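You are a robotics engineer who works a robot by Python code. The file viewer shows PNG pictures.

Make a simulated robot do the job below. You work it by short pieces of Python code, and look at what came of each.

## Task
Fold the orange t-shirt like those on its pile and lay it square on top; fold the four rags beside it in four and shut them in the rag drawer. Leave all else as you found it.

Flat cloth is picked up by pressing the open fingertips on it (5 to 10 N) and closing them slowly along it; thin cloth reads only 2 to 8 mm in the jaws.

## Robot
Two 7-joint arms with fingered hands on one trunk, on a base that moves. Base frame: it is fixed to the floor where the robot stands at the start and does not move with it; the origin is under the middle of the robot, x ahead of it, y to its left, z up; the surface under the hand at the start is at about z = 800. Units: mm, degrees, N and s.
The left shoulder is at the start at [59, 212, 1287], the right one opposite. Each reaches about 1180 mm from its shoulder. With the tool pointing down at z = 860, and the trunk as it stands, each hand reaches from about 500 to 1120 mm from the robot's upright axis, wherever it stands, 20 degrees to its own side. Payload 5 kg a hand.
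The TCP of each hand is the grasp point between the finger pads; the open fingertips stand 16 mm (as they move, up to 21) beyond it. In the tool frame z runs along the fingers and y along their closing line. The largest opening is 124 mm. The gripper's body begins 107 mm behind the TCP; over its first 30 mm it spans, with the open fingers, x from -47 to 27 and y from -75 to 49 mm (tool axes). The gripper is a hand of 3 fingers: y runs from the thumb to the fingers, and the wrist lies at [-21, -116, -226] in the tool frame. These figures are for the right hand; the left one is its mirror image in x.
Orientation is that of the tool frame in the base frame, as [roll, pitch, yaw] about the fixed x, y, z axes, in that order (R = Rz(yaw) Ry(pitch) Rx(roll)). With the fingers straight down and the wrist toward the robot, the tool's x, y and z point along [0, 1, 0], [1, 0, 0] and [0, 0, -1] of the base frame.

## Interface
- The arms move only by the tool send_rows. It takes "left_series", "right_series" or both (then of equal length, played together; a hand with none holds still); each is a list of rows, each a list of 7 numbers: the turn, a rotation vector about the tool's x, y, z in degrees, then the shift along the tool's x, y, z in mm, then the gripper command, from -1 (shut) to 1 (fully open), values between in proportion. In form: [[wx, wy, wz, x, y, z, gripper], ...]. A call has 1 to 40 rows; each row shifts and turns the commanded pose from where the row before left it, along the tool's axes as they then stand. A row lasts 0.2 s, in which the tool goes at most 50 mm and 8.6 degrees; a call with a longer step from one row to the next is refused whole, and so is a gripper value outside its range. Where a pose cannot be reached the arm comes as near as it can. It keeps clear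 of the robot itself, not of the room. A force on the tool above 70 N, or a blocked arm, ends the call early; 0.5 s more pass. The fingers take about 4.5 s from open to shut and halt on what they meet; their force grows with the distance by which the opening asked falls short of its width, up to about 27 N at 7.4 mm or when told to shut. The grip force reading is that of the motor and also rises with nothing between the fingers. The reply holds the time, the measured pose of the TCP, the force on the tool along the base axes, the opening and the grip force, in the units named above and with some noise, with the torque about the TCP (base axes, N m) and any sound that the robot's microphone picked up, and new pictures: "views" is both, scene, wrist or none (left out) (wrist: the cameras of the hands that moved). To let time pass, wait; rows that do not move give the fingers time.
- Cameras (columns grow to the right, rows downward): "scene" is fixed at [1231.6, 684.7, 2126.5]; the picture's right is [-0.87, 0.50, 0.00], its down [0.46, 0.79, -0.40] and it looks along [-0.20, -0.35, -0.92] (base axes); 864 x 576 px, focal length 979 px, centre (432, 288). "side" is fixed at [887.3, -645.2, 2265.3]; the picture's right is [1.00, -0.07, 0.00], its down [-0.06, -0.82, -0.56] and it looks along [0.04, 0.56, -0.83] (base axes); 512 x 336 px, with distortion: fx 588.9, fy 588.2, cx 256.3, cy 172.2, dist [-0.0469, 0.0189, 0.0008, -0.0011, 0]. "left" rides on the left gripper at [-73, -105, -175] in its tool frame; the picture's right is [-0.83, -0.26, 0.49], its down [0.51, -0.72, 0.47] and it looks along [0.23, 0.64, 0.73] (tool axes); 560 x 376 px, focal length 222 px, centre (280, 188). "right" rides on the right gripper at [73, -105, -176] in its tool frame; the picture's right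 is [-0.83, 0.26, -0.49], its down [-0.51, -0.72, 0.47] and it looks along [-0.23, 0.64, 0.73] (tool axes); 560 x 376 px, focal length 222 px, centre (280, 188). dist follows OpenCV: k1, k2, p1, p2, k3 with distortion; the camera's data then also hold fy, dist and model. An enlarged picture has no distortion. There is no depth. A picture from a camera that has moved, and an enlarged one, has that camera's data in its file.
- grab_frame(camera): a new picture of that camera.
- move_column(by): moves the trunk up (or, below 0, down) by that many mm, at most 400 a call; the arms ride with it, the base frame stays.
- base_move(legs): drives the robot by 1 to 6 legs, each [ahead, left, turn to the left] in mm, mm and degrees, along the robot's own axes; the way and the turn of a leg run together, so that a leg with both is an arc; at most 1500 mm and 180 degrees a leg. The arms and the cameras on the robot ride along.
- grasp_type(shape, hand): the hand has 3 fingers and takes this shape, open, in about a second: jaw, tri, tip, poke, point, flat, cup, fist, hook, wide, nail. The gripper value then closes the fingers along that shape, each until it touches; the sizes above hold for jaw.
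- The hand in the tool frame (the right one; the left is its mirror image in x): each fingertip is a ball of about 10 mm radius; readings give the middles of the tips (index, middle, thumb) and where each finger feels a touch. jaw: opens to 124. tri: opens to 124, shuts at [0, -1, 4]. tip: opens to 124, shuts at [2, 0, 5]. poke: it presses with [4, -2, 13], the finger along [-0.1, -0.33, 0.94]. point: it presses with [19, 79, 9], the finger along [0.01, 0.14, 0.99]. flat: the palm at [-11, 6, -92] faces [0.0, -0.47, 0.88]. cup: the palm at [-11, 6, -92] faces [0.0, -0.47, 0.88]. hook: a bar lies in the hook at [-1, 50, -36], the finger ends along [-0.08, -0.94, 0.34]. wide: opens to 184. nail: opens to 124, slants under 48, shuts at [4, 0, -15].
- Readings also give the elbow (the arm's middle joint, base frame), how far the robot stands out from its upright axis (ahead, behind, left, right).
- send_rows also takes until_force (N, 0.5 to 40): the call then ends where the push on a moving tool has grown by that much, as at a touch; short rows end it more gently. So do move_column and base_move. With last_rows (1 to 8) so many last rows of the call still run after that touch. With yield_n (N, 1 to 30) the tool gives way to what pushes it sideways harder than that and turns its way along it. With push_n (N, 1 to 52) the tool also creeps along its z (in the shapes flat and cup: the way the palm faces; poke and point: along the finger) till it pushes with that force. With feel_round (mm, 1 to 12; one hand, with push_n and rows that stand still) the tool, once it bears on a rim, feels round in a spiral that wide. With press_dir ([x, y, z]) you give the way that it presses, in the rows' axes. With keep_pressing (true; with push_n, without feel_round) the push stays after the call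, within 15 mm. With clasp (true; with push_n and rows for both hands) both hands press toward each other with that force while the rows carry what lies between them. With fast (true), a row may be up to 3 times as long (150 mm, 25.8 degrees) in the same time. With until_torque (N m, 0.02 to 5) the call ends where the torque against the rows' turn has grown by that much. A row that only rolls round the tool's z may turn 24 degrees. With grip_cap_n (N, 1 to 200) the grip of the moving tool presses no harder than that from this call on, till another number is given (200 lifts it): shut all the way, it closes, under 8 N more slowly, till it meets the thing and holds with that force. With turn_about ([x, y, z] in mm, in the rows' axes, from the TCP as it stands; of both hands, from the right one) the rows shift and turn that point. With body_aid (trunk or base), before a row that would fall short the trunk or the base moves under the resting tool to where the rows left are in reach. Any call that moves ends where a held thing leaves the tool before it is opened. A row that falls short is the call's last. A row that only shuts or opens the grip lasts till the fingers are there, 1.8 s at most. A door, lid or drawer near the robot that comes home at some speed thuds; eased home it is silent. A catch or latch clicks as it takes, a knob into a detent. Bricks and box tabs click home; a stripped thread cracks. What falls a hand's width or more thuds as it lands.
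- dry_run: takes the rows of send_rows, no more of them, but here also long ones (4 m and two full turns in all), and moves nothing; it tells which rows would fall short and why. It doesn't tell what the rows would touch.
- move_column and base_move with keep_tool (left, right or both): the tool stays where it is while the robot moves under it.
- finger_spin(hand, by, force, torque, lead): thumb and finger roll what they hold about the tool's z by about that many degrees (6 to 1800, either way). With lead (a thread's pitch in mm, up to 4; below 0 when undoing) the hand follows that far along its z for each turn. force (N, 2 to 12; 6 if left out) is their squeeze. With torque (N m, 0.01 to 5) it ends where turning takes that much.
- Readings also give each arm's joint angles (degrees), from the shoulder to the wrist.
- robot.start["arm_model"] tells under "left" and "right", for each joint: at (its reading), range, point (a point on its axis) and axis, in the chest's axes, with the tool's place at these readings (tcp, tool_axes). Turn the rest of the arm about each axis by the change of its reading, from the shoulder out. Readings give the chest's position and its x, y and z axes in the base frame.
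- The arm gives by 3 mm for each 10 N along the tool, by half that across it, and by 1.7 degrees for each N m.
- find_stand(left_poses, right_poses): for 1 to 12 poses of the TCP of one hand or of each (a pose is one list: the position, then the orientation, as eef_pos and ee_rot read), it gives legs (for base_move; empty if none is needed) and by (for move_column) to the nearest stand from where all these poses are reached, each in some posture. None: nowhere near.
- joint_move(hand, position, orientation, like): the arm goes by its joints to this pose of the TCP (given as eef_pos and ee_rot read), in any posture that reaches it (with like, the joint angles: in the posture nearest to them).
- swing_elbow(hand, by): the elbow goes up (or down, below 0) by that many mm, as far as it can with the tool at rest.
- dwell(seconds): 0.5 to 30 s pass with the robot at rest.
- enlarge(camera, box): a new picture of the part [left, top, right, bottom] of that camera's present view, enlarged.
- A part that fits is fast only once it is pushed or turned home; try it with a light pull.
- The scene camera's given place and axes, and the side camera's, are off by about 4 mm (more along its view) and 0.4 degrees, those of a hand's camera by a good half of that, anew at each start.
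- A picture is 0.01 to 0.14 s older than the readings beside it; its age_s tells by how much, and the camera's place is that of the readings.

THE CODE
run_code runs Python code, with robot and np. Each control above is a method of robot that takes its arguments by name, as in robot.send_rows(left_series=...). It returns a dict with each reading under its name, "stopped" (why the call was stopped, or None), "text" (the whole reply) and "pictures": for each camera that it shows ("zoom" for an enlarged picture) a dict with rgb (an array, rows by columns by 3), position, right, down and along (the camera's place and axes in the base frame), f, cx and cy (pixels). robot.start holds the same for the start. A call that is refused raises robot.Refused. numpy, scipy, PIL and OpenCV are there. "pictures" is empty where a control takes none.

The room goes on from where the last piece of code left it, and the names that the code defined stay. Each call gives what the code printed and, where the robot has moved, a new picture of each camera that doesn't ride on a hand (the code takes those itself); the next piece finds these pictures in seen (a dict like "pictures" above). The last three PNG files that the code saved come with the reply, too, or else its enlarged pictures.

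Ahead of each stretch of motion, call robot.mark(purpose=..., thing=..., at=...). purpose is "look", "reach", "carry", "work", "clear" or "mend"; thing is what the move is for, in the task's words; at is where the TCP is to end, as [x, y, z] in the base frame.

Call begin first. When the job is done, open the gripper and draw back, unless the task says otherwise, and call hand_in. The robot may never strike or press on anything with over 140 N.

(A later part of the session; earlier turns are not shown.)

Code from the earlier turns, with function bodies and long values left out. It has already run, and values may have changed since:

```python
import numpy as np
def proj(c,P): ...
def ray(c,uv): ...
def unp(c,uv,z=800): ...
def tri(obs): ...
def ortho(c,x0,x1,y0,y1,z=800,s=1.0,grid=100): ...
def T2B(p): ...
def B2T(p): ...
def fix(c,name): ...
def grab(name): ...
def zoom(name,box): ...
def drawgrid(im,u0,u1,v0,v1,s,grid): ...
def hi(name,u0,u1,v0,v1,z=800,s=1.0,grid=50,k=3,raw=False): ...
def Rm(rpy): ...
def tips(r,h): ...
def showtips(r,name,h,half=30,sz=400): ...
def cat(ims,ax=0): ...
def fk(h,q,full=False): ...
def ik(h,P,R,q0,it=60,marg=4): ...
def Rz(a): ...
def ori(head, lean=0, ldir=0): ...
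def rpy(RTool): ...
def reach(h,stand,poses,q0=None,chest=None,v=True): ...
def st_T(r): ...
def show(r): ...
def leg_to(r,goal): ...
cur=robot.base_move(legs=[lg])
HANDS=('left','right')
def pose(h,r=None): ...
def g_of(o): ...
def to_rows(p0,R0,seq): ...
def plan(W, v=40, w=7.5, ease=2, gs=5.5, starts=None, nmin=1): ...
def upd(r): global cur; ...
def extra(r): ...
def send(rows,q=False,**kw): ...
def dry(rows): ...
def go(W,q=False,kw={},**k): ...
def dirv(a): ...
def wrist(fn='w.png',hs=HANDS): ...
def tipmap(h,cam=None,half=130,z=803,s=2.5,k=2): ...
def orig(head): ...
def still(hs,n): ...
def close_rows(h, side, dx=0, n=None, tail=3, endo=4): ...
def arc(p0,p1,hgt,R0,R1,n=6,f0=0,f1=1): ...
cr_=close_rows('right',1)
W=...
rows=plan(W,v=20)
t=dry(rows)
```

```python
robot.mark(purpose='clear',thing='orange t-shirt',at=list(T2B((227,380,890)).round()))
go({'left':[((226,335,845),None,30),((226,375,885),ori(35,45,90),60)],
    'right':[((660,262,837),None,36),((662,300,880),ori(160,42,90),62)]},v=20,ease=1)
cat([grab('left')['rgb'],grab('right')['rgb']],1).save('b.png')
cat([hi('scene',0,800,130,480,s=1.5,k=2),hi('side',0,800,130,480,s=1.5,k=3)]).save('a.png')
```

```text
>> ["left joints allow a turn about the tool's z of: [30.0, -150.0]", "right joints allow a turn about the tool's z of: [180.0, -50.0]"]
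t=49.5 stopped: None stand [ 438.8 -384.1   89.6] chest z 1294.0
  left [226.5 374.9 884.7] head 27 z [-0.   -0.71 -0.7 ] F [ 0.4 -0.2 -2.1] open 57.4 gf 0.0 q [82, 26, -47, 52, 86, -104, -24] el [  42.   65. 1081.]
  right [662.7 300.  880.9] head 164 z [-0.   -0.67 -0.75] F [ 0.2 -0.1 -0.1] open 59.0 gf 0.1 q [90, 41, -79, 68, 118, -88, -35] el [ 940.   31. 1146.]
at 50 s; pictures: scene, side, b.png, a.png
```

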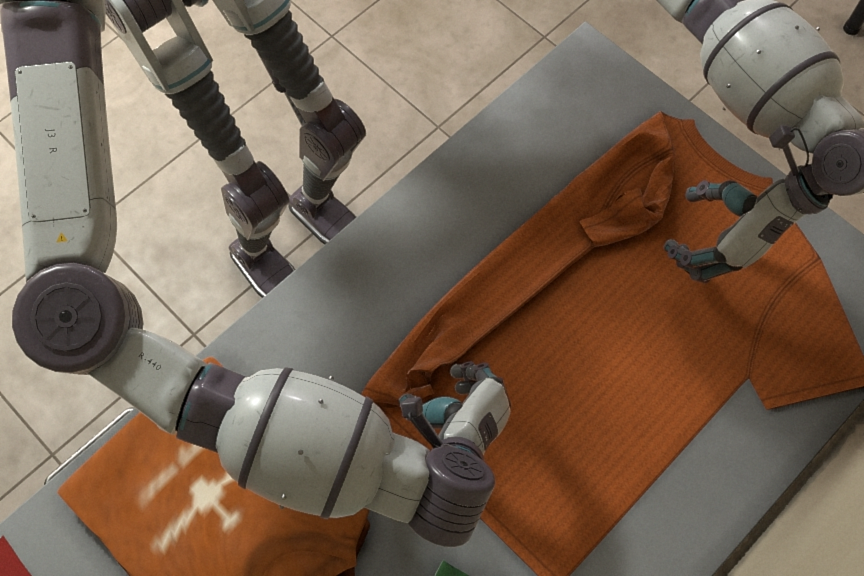

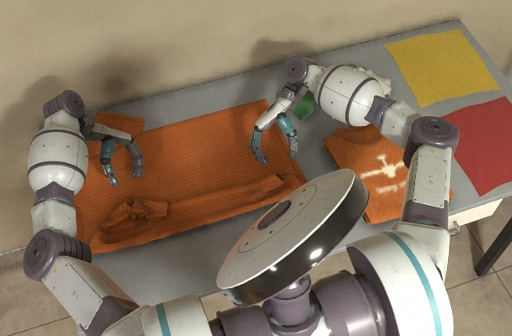

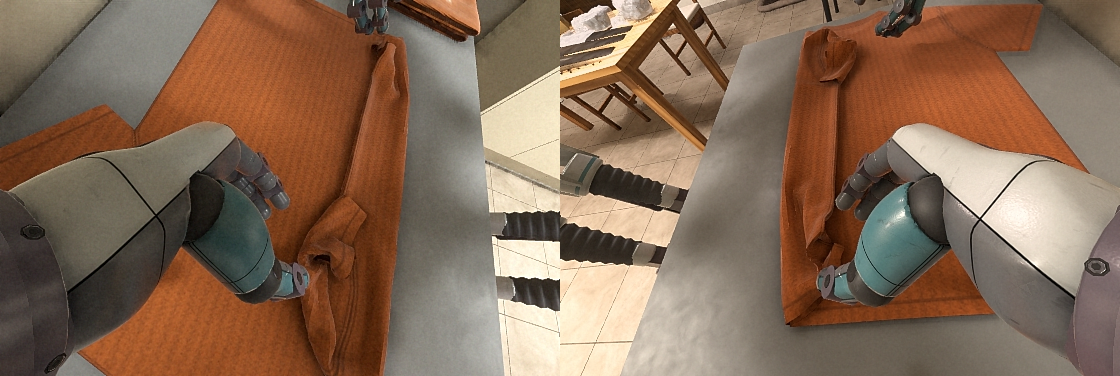

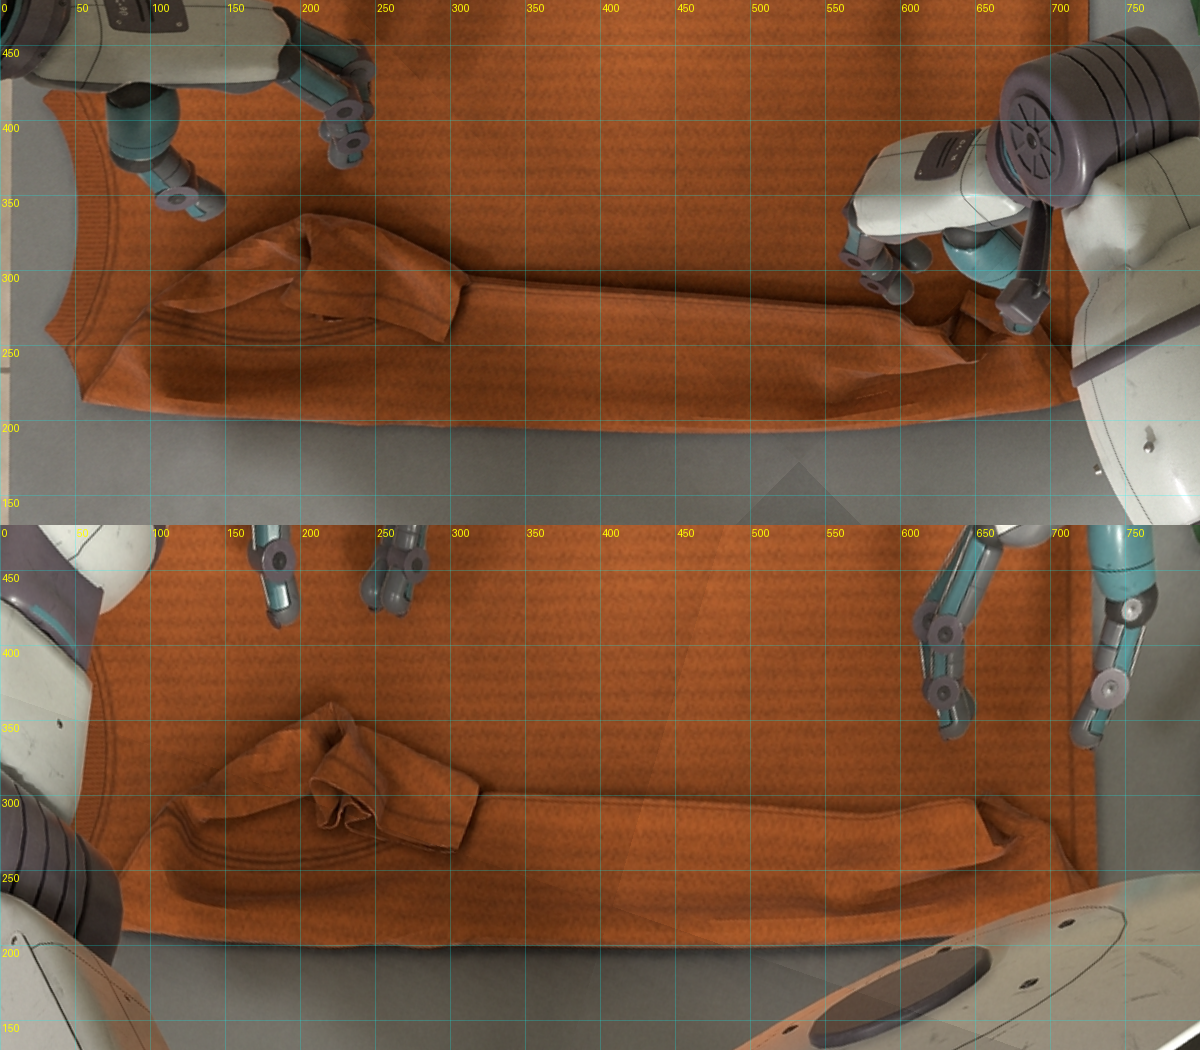

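```python
cat([zoom('left',[270,185,410,330])['rgb'],zoom('right',[230,15,320,95])['rgb']],1).save('a.png')
cat([zoom('right',[205,200,345,335])['rgb'],zoom('left',[350,20,430,100])['rgb']],1).save('b.png')
cat([zoom('scene',[560,120,700,260])['rgb'],zoom('side',[90,175,190,245])['rgb'],zoom('side',[240,155,315,205])['rgb']],1).save('c.png')
```

```text
at 50 s; pictures: a.png, b.png, c.png
```

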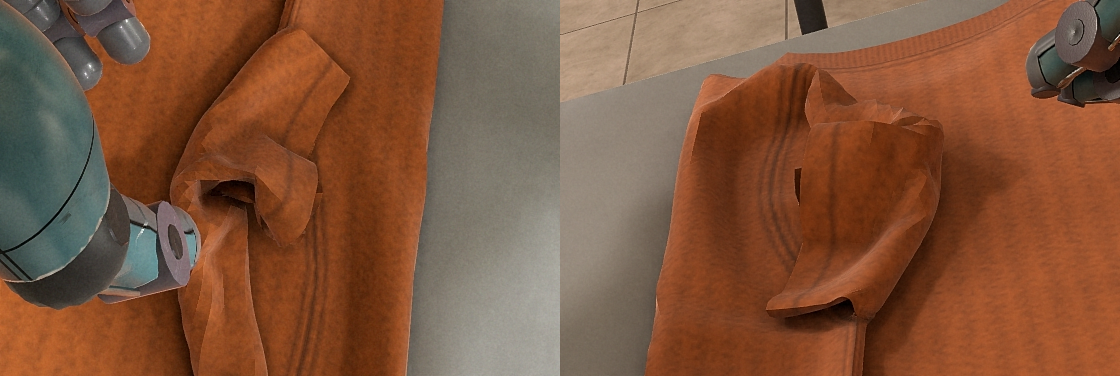

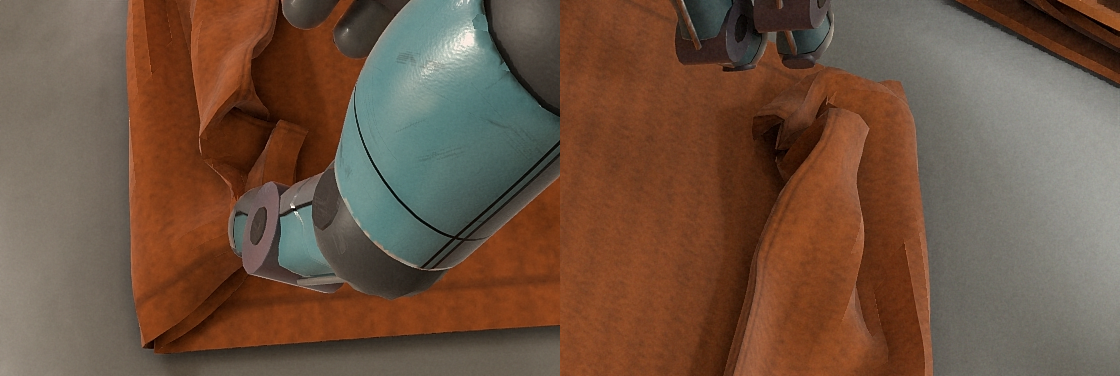

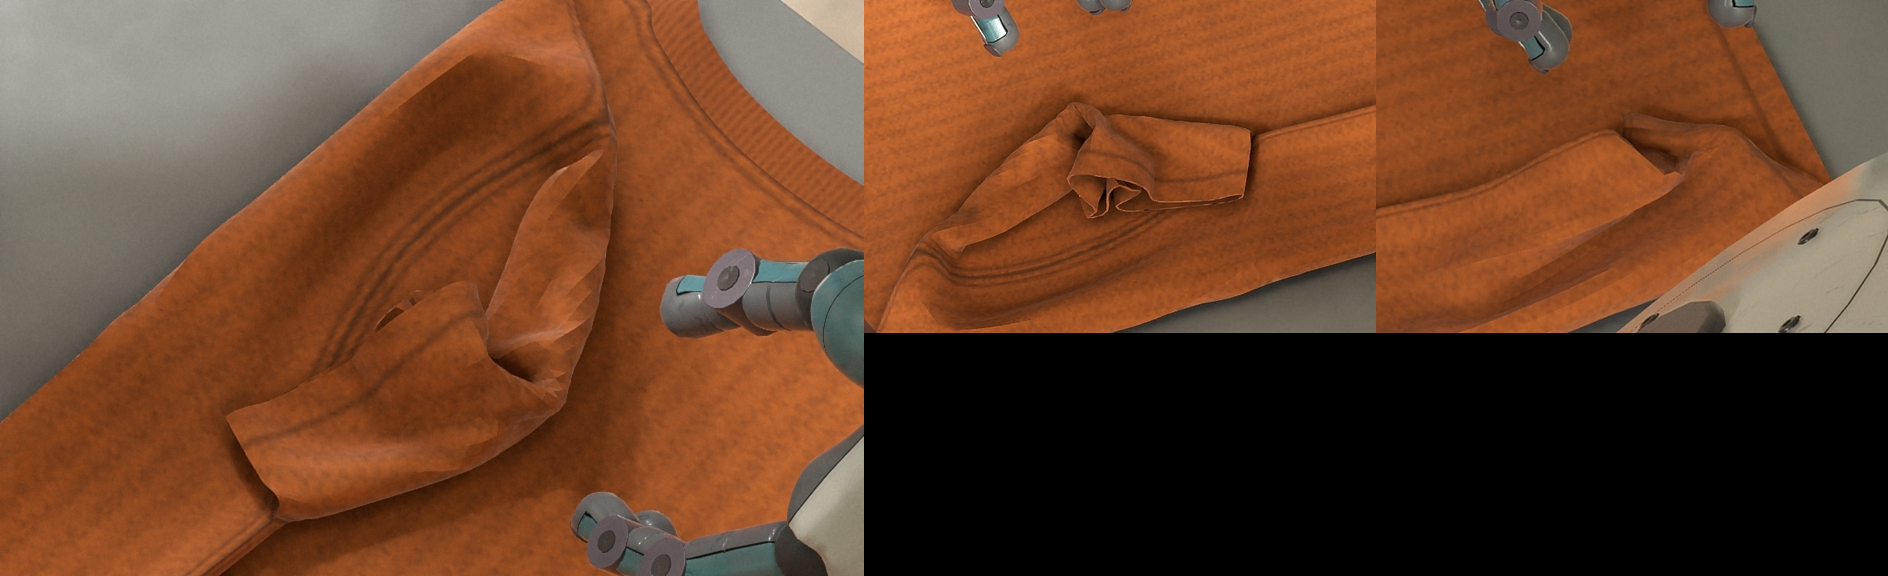

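```python
cat([cat([hi('right',560,760,190,340,z=815,s=3.5,k=4),hi('side',560,760,190,340,z=815,s=3.5,k=6)],1),
     cat([hi('scene',560,760,190,340,z=815,s=3.5,k=6),hi('left',560,760,190,340,z=815,s=3.5,k=6)],1)]).save('a.png')
cat([cat([hi('left',120,320,210,380,z=825,s=3.5,k=4),hi('side',120,320,210,380,z=825,s=3.5,k=6)],1),
     cat([hi('scene',120,320,210,380,z=825,s=3.5,k=6),hi('right',120,320,210,380,z=825,s=3.5,k=6)],1)]).save('b.png')
for h in HANDS: print(B2T(grab(h)['position']))
```

```text
[ 185.21727931  414.41405556 1093.8       ]
[ 735.94205605  339.0204863  1082.2       ]
at 50 s; pictures: a.png, b.png
```

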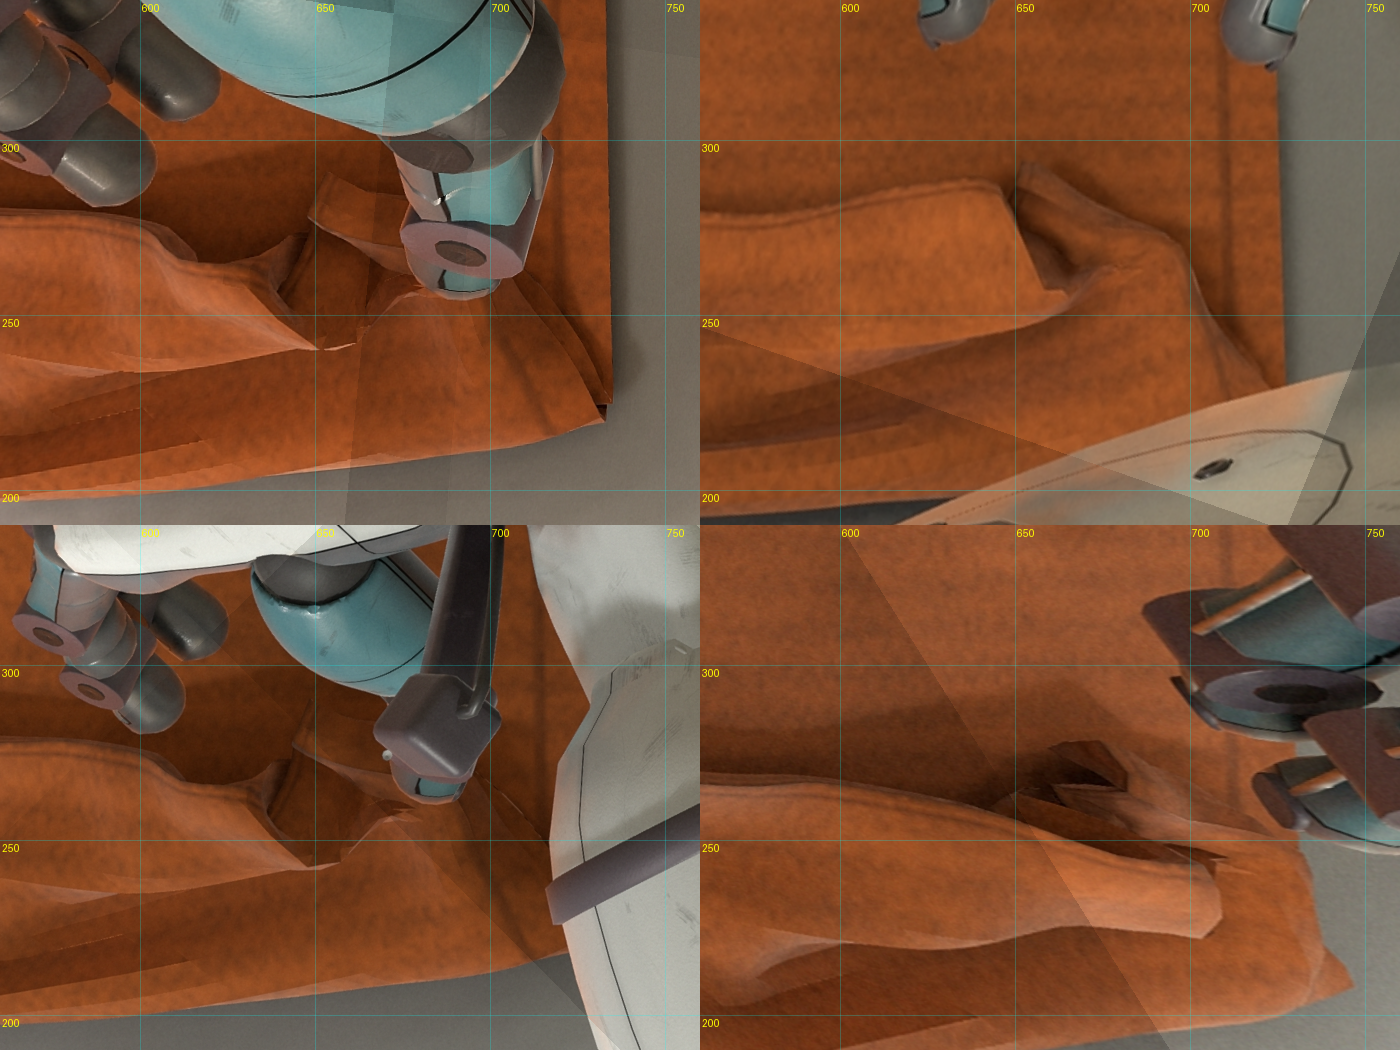

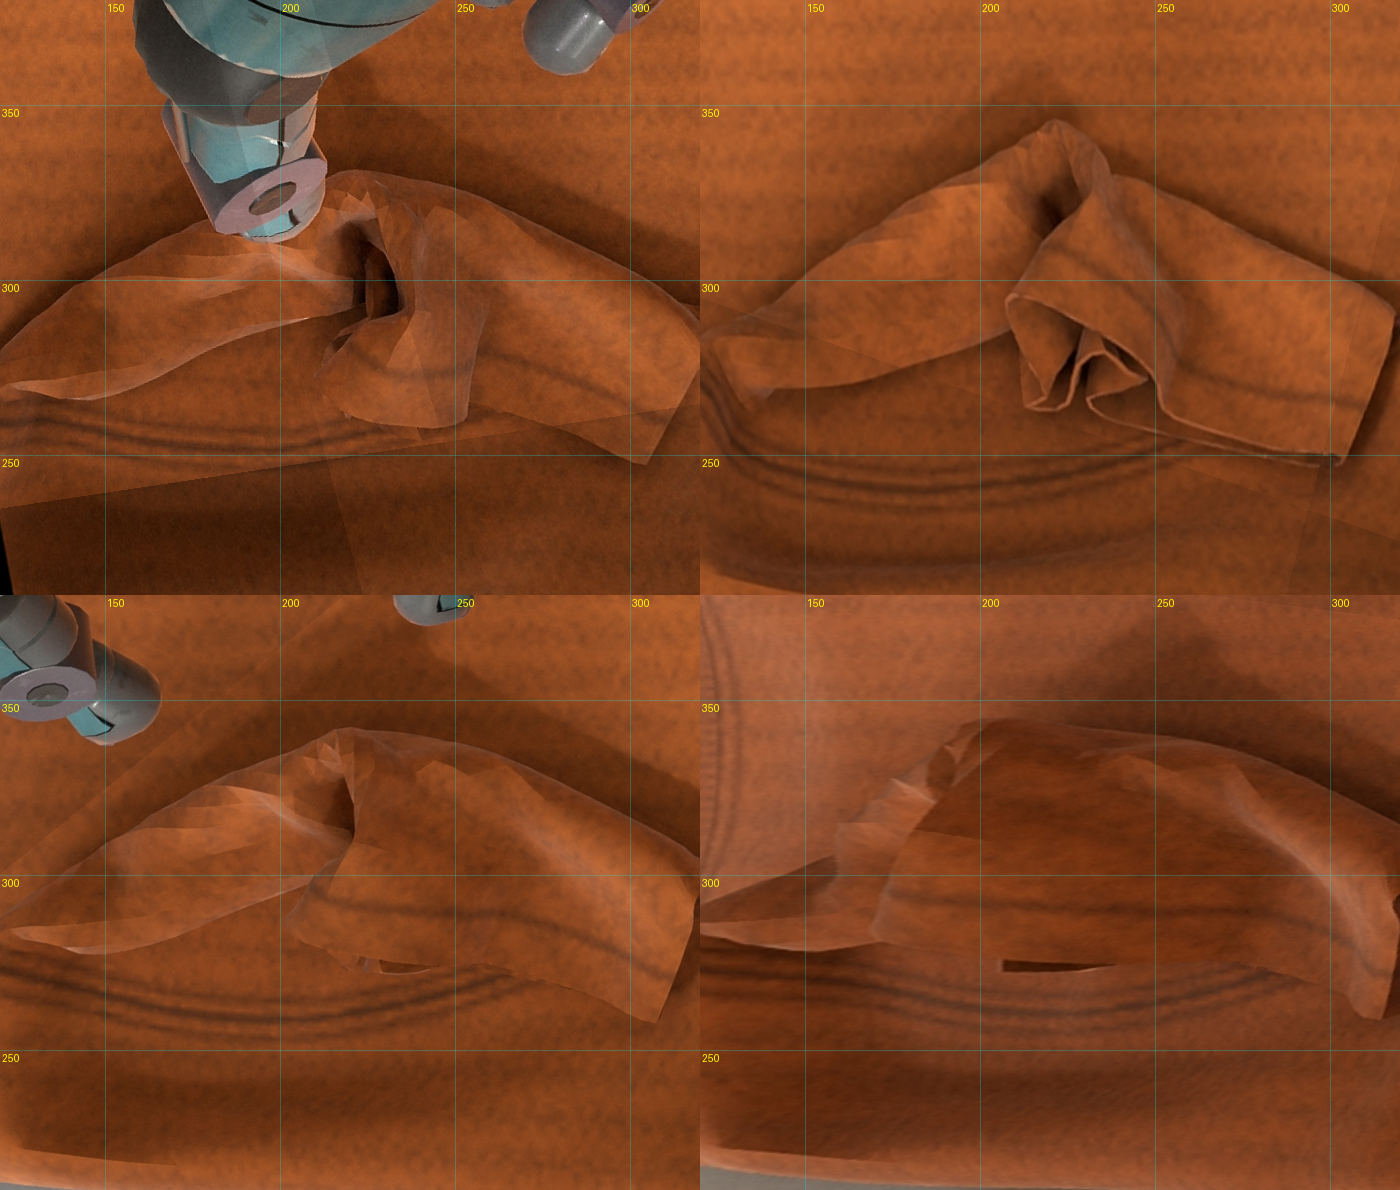

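```python
def fing(h,pt,R,o):
    # TCP pose that puts the middle of the index/middle tips at pt
    loc=np.array([3.2 if h=='left' else -3.4,o/2+9.5,5.0]); return (np.array(pt,float)-R@loc,R,o)
def thumb(h,pt,R,o):
    loc=np.array([0,-(o/2+9.7),3.0]); return (np.array(pt,float)-R@loc,R,o)
robot.mark(purpose='work',thing='orange t-shirt',at=list(T2B((222,420,835)).round()))
RL=ori(85,18,85); RR=ori(178,16,178)
W={'left':[fing('left',(230,300,885),ori(60,28,85),60),fing('left',(230,248,850),RL,60),fing('left',(230,249,824),RL,60)],
   'right':[fing('right',(630,290,868),ori(170,20,130),62),fing('right',(632,277,845),RR,62),fing('right',(636,277,821),RR,62)]}
rows=plan(W,v=25); dry(rows); send(rows)
for h in HANDS: print(B2T(tips(cur,h)).round())
W={'left':[fing('left',(228,330,822),RL,60),fing('left',(218,445,821),RL,60),fing('left',(215,470,850),RL,60)],
   'right':[fing('right',(670,282,819),RR,62),fing('right',(728,298,818.5),RR,62),fing('right',(738,305,848),RR,62)]}
go(W,v=16,ease=1)
cat([grab('left')['rgb'],grab('right')['rgb']],1).save('b.png')
cat([hi('scene',0,800,130,520,s=1.5,k=2),hi('side',0,800,130,520,s=1.5,k=3)]).save('a.png')
```

```text
dry(12): every row is in reach
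left fingertips at the last pose, as now bent (base frame): [[637.0, 186.0, 823.0], [613.0, 183.0, 823.0], [642.0, 111.0, 848.0]]
right fingertips at the last pose, as now bent (base frame): [[1014.0, 305.0, 821.0], [1007.0, 330.0, 821.0], [1087.0, 332.0, 844.0]]
  >> ["left joints allow a turn about the tool's z of: [220.0, -120.0]", "right joints allow a turn about the tool's z of: [190.0, -150.0]"]
t=52.6 stopped: None stand [ 438.8 -384.2   89.6] chest z 1294.3
  left [229.7 213.6 839.9] head 85 z [-0.03 -0.3  -0.95] F [ 0.  -0.2 -1. ] open 57.9 gf 0.1 q [58, 51, -49, 118, 46, -86, 47] el [-125. -118. 1038.]
  right [673.5 271.6 836.4] head 178 z [ 0.27 -0.01 -0.96] F [0.2 0.3 0.1] open 59.2 gf 0.2 q [90, 53, -83, 98, 90, -66, -47] el [1012.  -33. 1166.]
[[241. 249. 823.]
 [217. 252. 823.]
 [227. 175. 849.]]
[[636. 264. 821.]
 [637. 289. 820.]
 [714. 270. 844.]]
  >> ["left joints allow a turn about the tool's z of: [100.0, -130.0]", "right joints allow a turn about the tool's z of: [200.0, -130.0]"]
t=56.2 stopped: None stand [ 438.8 -384.1   89.7] chest z 1293.9
  left [214.4 434.  867.3] head 85 z [-0.03 -0.31 -0.95] F [ 0.2  0.  -0.7] open 59.8 gf 0.2 q [76, 35, -50, 82, 49, -83, 28] el [ -25.   12. 1059.]
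  right [775.8 300.4 863.9] head 178 z [ 0.28 -0.01 -0.96] F [-0.1 -0.2 -0.2] open 61.8 gf 0.0 q [91, 58, -80, 92, 96, -70, -59] el [1039.  -61. 1185.]
at 57 s; pictures: scene, side, b.png, a.png
```

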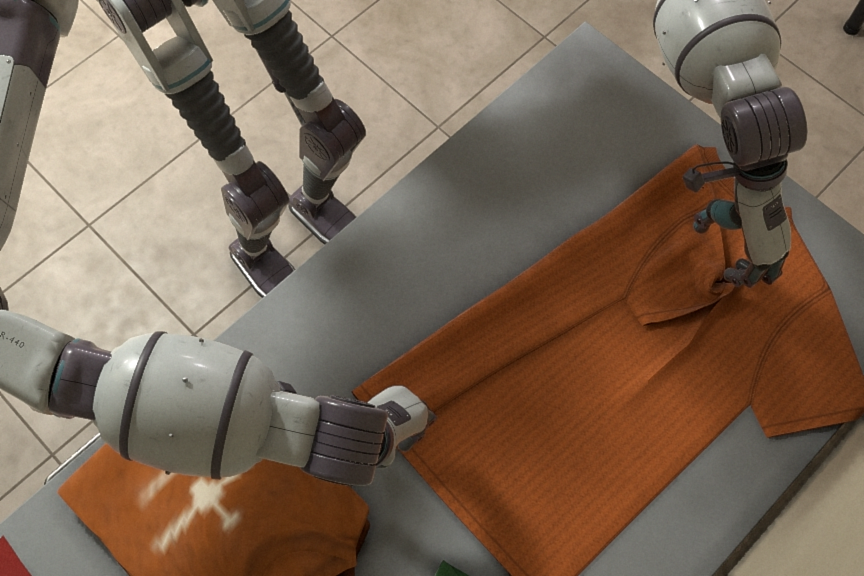

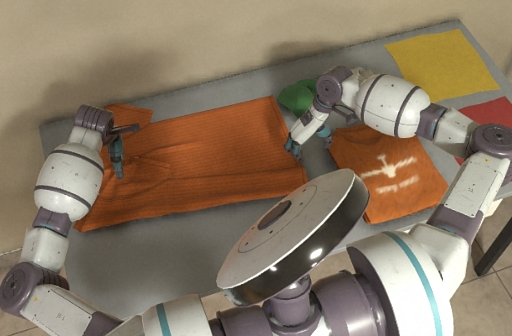

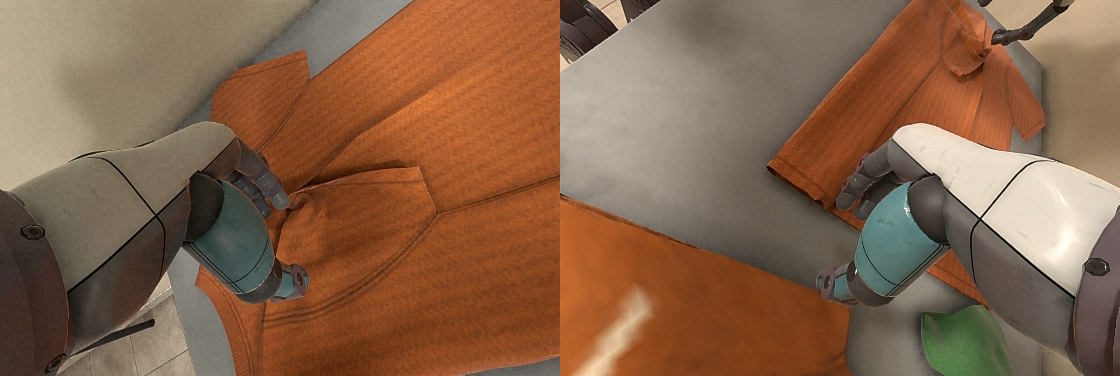

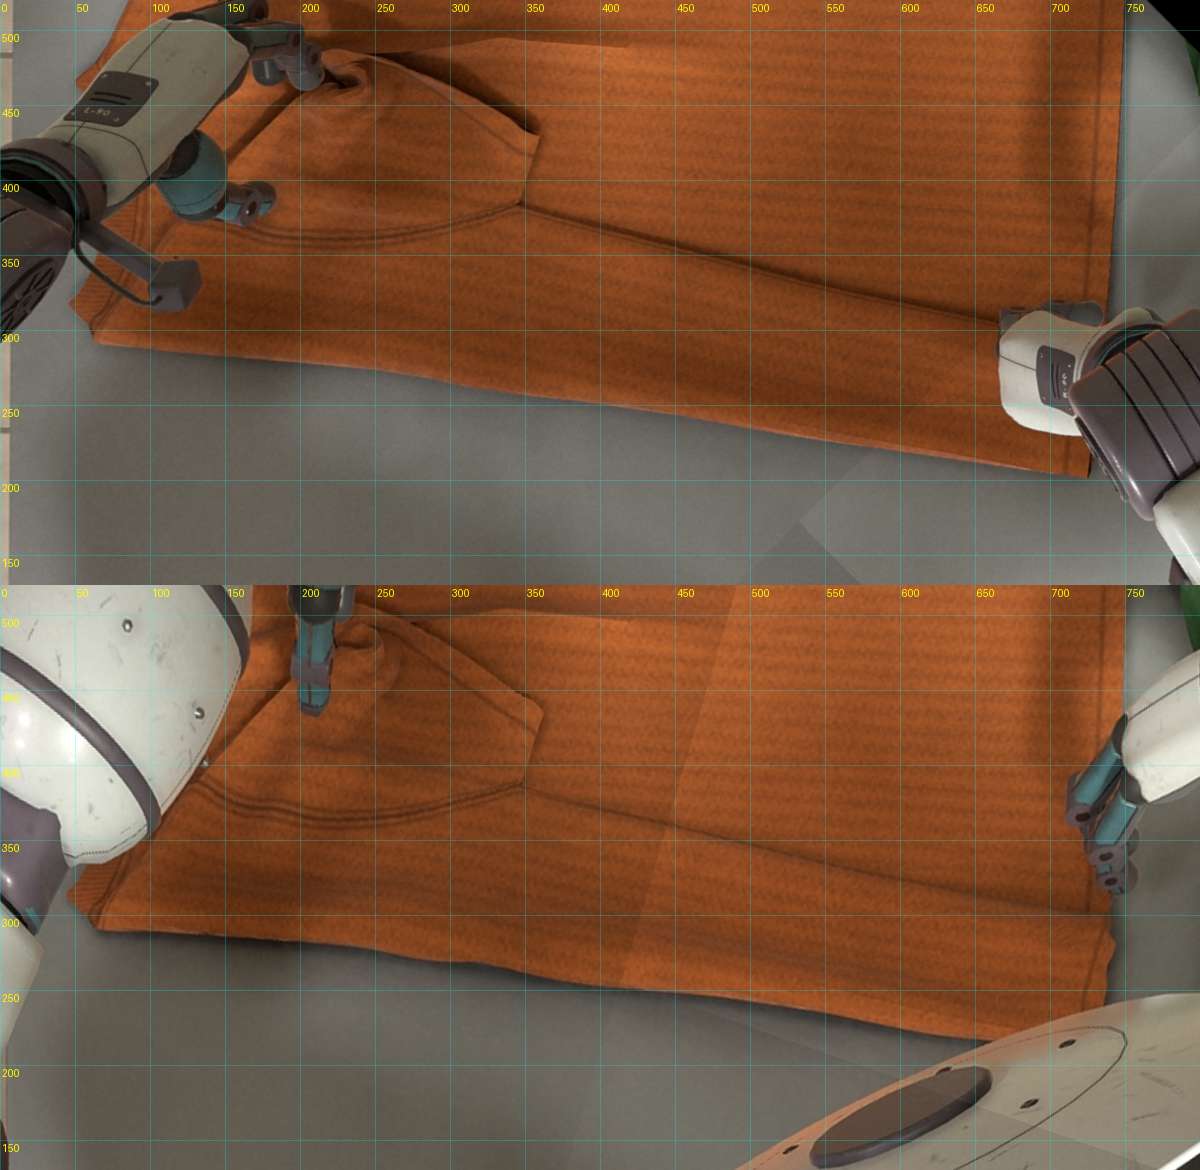

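```python
hi('scene',0,850,150,750,s=1.6,k=2,z=803).save('a.png')
hi('side',0,850,150,750,s=1.6,k=3,z=803).save('b.png')
cat([hi('left',0,500,250,750,s=1.5,k=2,z=803),zoom('right',[330,0,500,150])['rgb']],1).save('c.png')
```

```text
at 57 s; pictures: a.png, b.png, c.png
```

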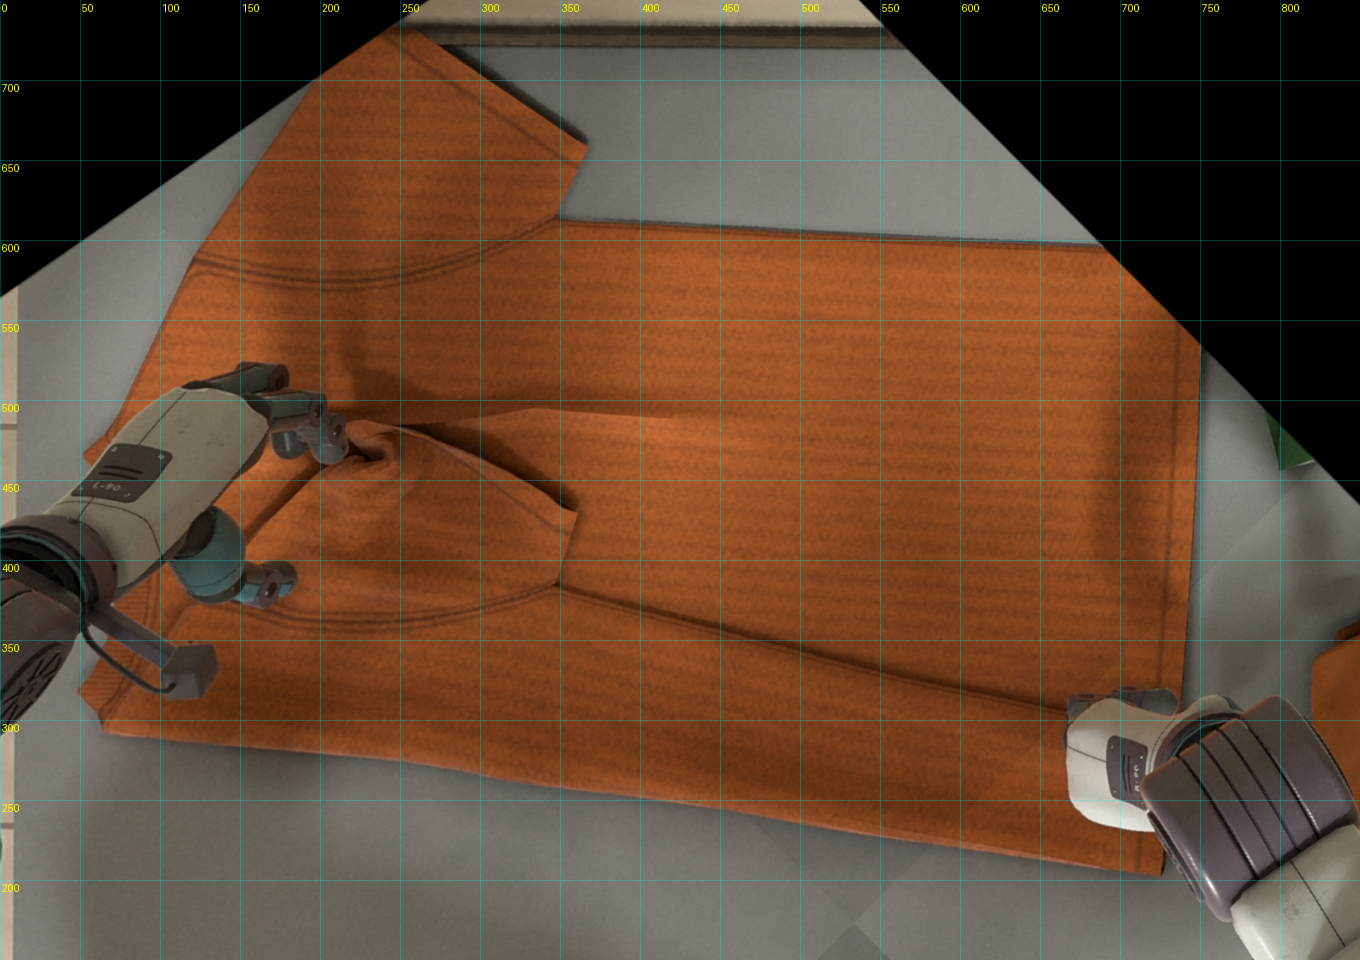

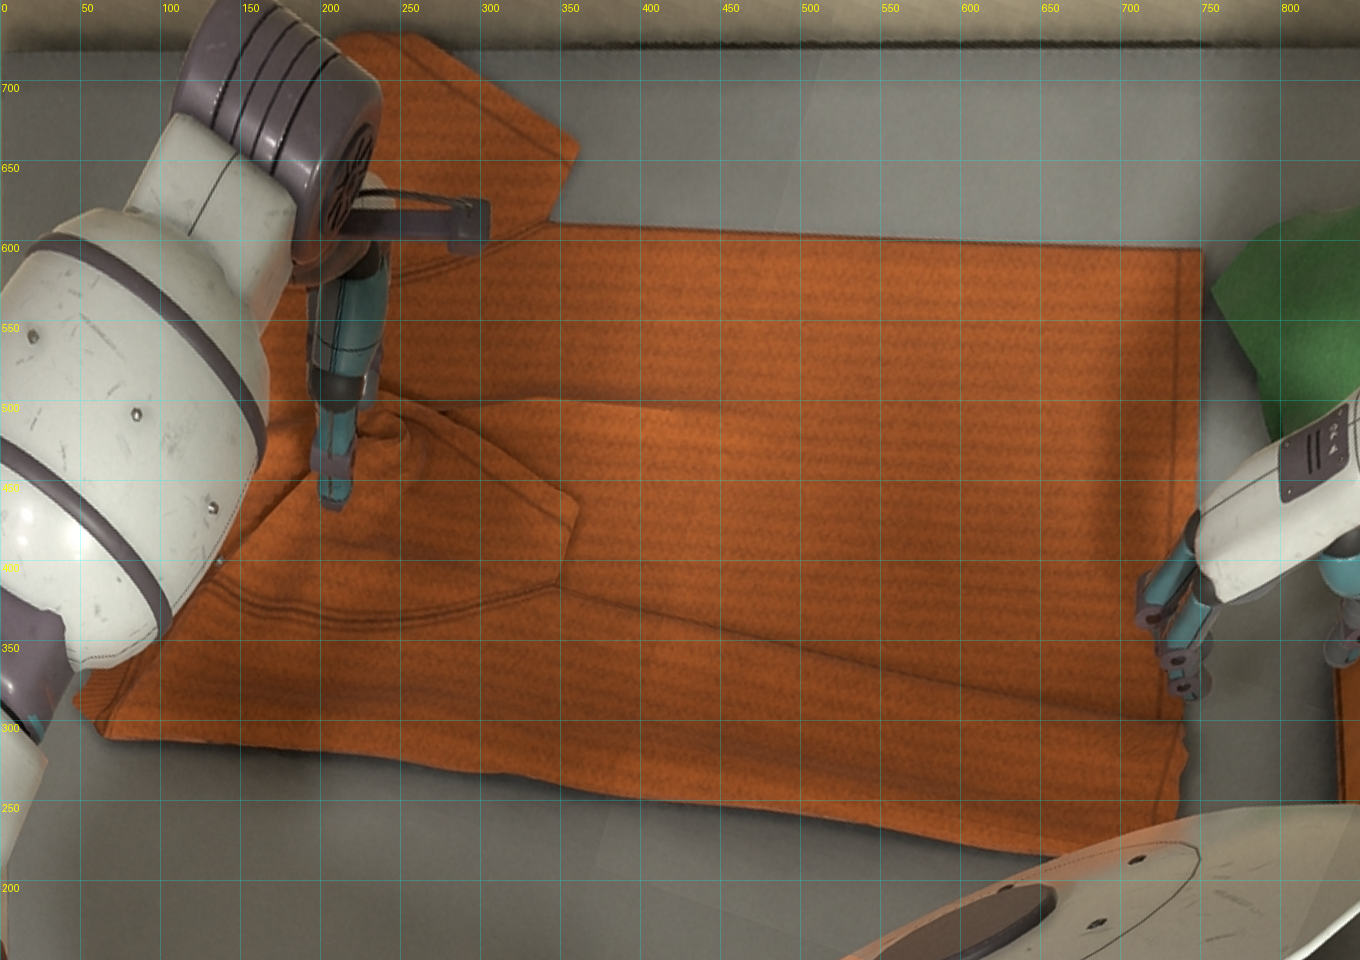

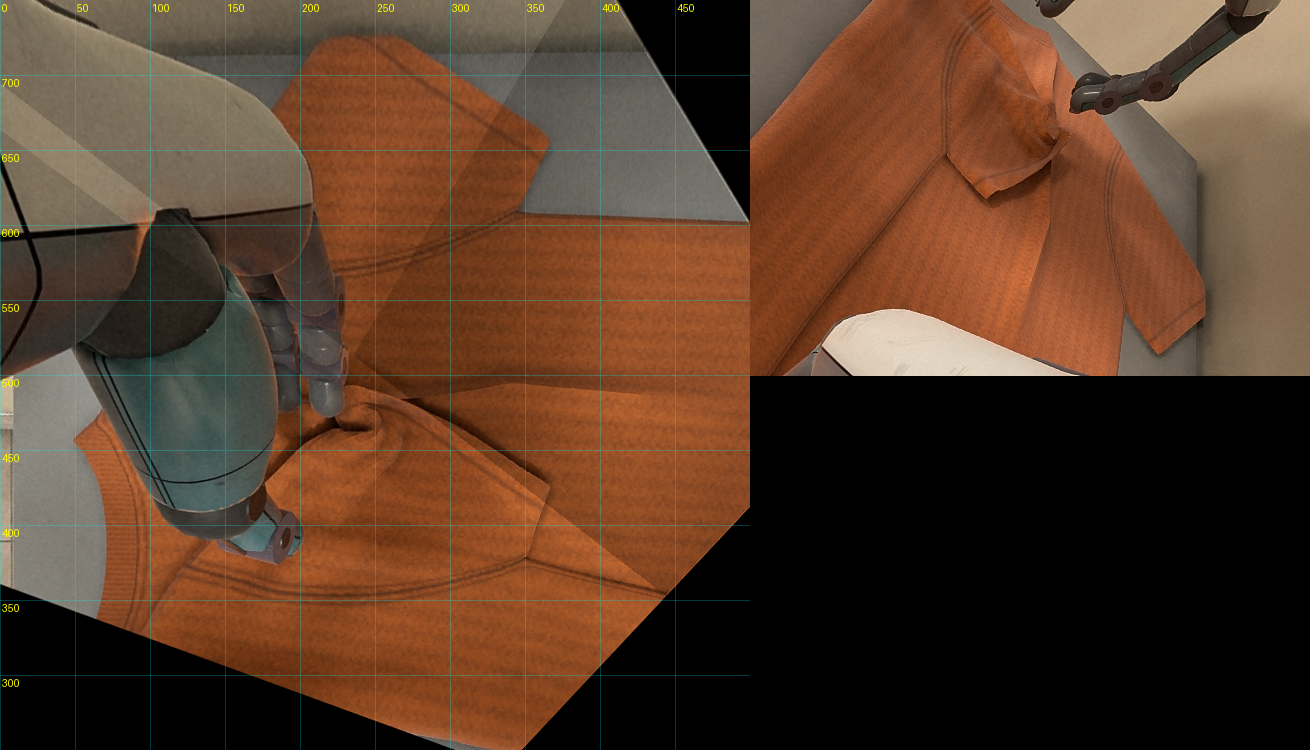

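```python
robot.mark(purpose='mend',thing='orange t-shirt',at=list(T2B((232,472,824)).round()))
W={'left':[((228,462,866),ori(135,6,85),52),((232,472,848),ori(158),50),((232,472,824),ori(158),50)]}
rows=plan(W,v=25,w=8); dry(rows); send(rows)
print(B2T(tips(cur,'left')).round())
cat([zoom('left',[220,150,400,320])['rgb'],zoom('right',[390,10,480,90])['rgb']],1).save('a.png')
```

```text
dry(13): every row is in reach
left fingertips at the last pose, as now bent (base frame): [[530.0, 412.0, 819.0], [528.0, 388.0, 819.0], [610.0, 394.0, 821.0]]
  >> ["left joints allow a turn about the tool's z of: [190.0, -80.0]"]
t=59.8 stopped: None stand [ 438.8 -384.1   89.6] chest z 1294.0
  left [231.6 471.4 824. ] head 158 z [-0.01 -0.   -1.  ] F [0.3 0.2 0.4] open 51.5 gf 0.0 q [73, 21, -51, 74, 11, -106, 98] el [  87.   43. 1013.]
  right [775.6 300.5 864.4] head 178 z [ 0.28 -0.01 -0.96] F [ 0.1  0.2 -0.3] open 61.8 gf 0.0 q [91, 58, -80, 92, 96, -70, -59] el [1039.  -61. 1185.]
[[202. 492. 819.]
 [194. 471. 819.]
 [266. 458. 820.]]
at 60 s; pictures: scene, side, a.png
```

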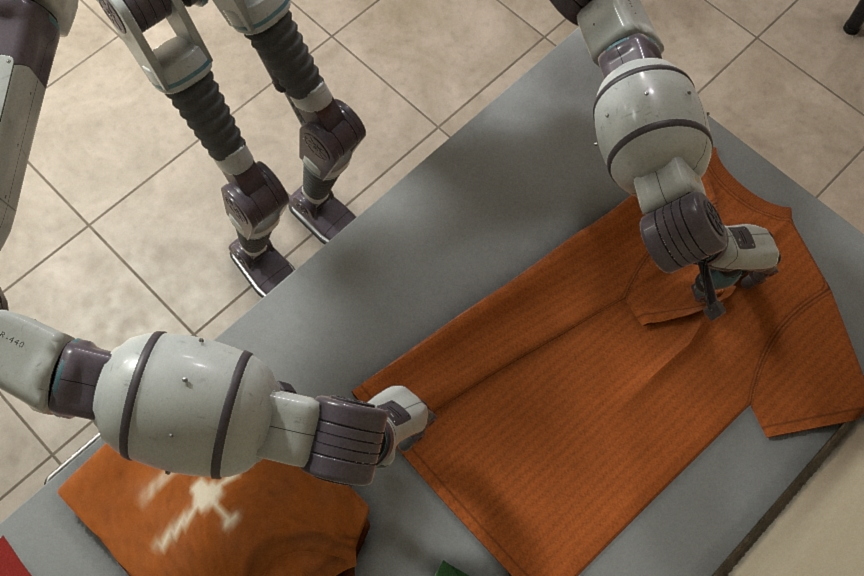

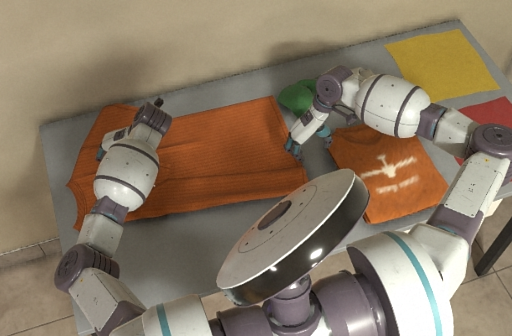

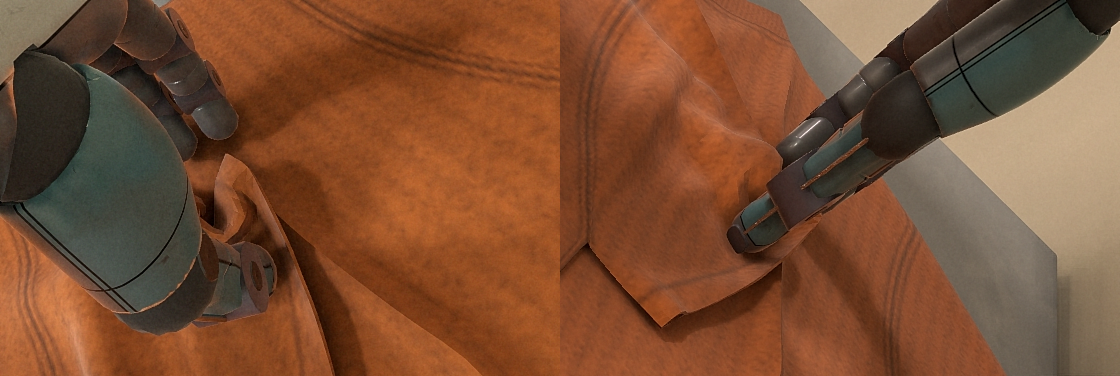

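```python
send({'left':close_rows('left',0,n=11,tail=2)})
a=zoom('left',[220,150,400,320])['rgb']
if cur['left_opening']>1.5:
    go({'left':[((230,455,860),None,None),((222,375,935),ori(150),None),((208,270,975),ori(145),None)]},v=28)
cat([a,grab('left')['rgb'],zoom('right',[330,0,500,150])['rgb']],1).save('a.png')
hi('scene',0,850,150,750,s=1.4,k=2,z=803).save('b.png')
```

```text
>> ['left_mean force: [0.31, 0.14, 0.29]', 'right_mean force: [0.17, 0.02, -0.3]', "left joints allow a turn about the tool's z of: [190.0, -80.0]"]
t=63.2 stopped: None stand [ 438.8 -384.1   89.6] chest z 1294.0
  left [231.5 471.5 823.7] head 158 z [-0.01 -0.   -1.  ] F [0.6 0.2 0.5] open 5.3 gf 26.8 q [73, 21, -51, 74, 11, -106, 98] el [  87.   43. 1013.]
  right [775.6 300.5 864.2] head 178 z [ 0.28 -0.01 -0.96] F [ 0.2  0.  -0.3] open 61.8 gf 0.0 q [91, 58, -80, 92, 96, -70, -59] el [1039.  -61. 1185.]
  >> ["left joints allow a turn about the tool's z of: [280.0, -50.0]"]
t=66.3 stopped: None stand [ 438.8 -384.1   89.6] chest z 1295.2
  left [207.3 270.1 974.1] head 145 z [ 0.  0. -1.] F [ 0.3 -0.1  0.1] open 3.7 gf 26.8 q [87, 48, -72, 120, 41, -115, 113] el [-105.  -10. 1152.]
  right [775.6 300.4 863.8] head 178 z [ 0.28 -0.01 -0.96] F [ 0.1  0.2 -0.3] open 61.8 gf 0.0 q [91, 58, -80, 92, 96, -70, -59] el [1039.  -61. 1186.]
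at 67 s; pictures: scene, side, a.png, b.png
```

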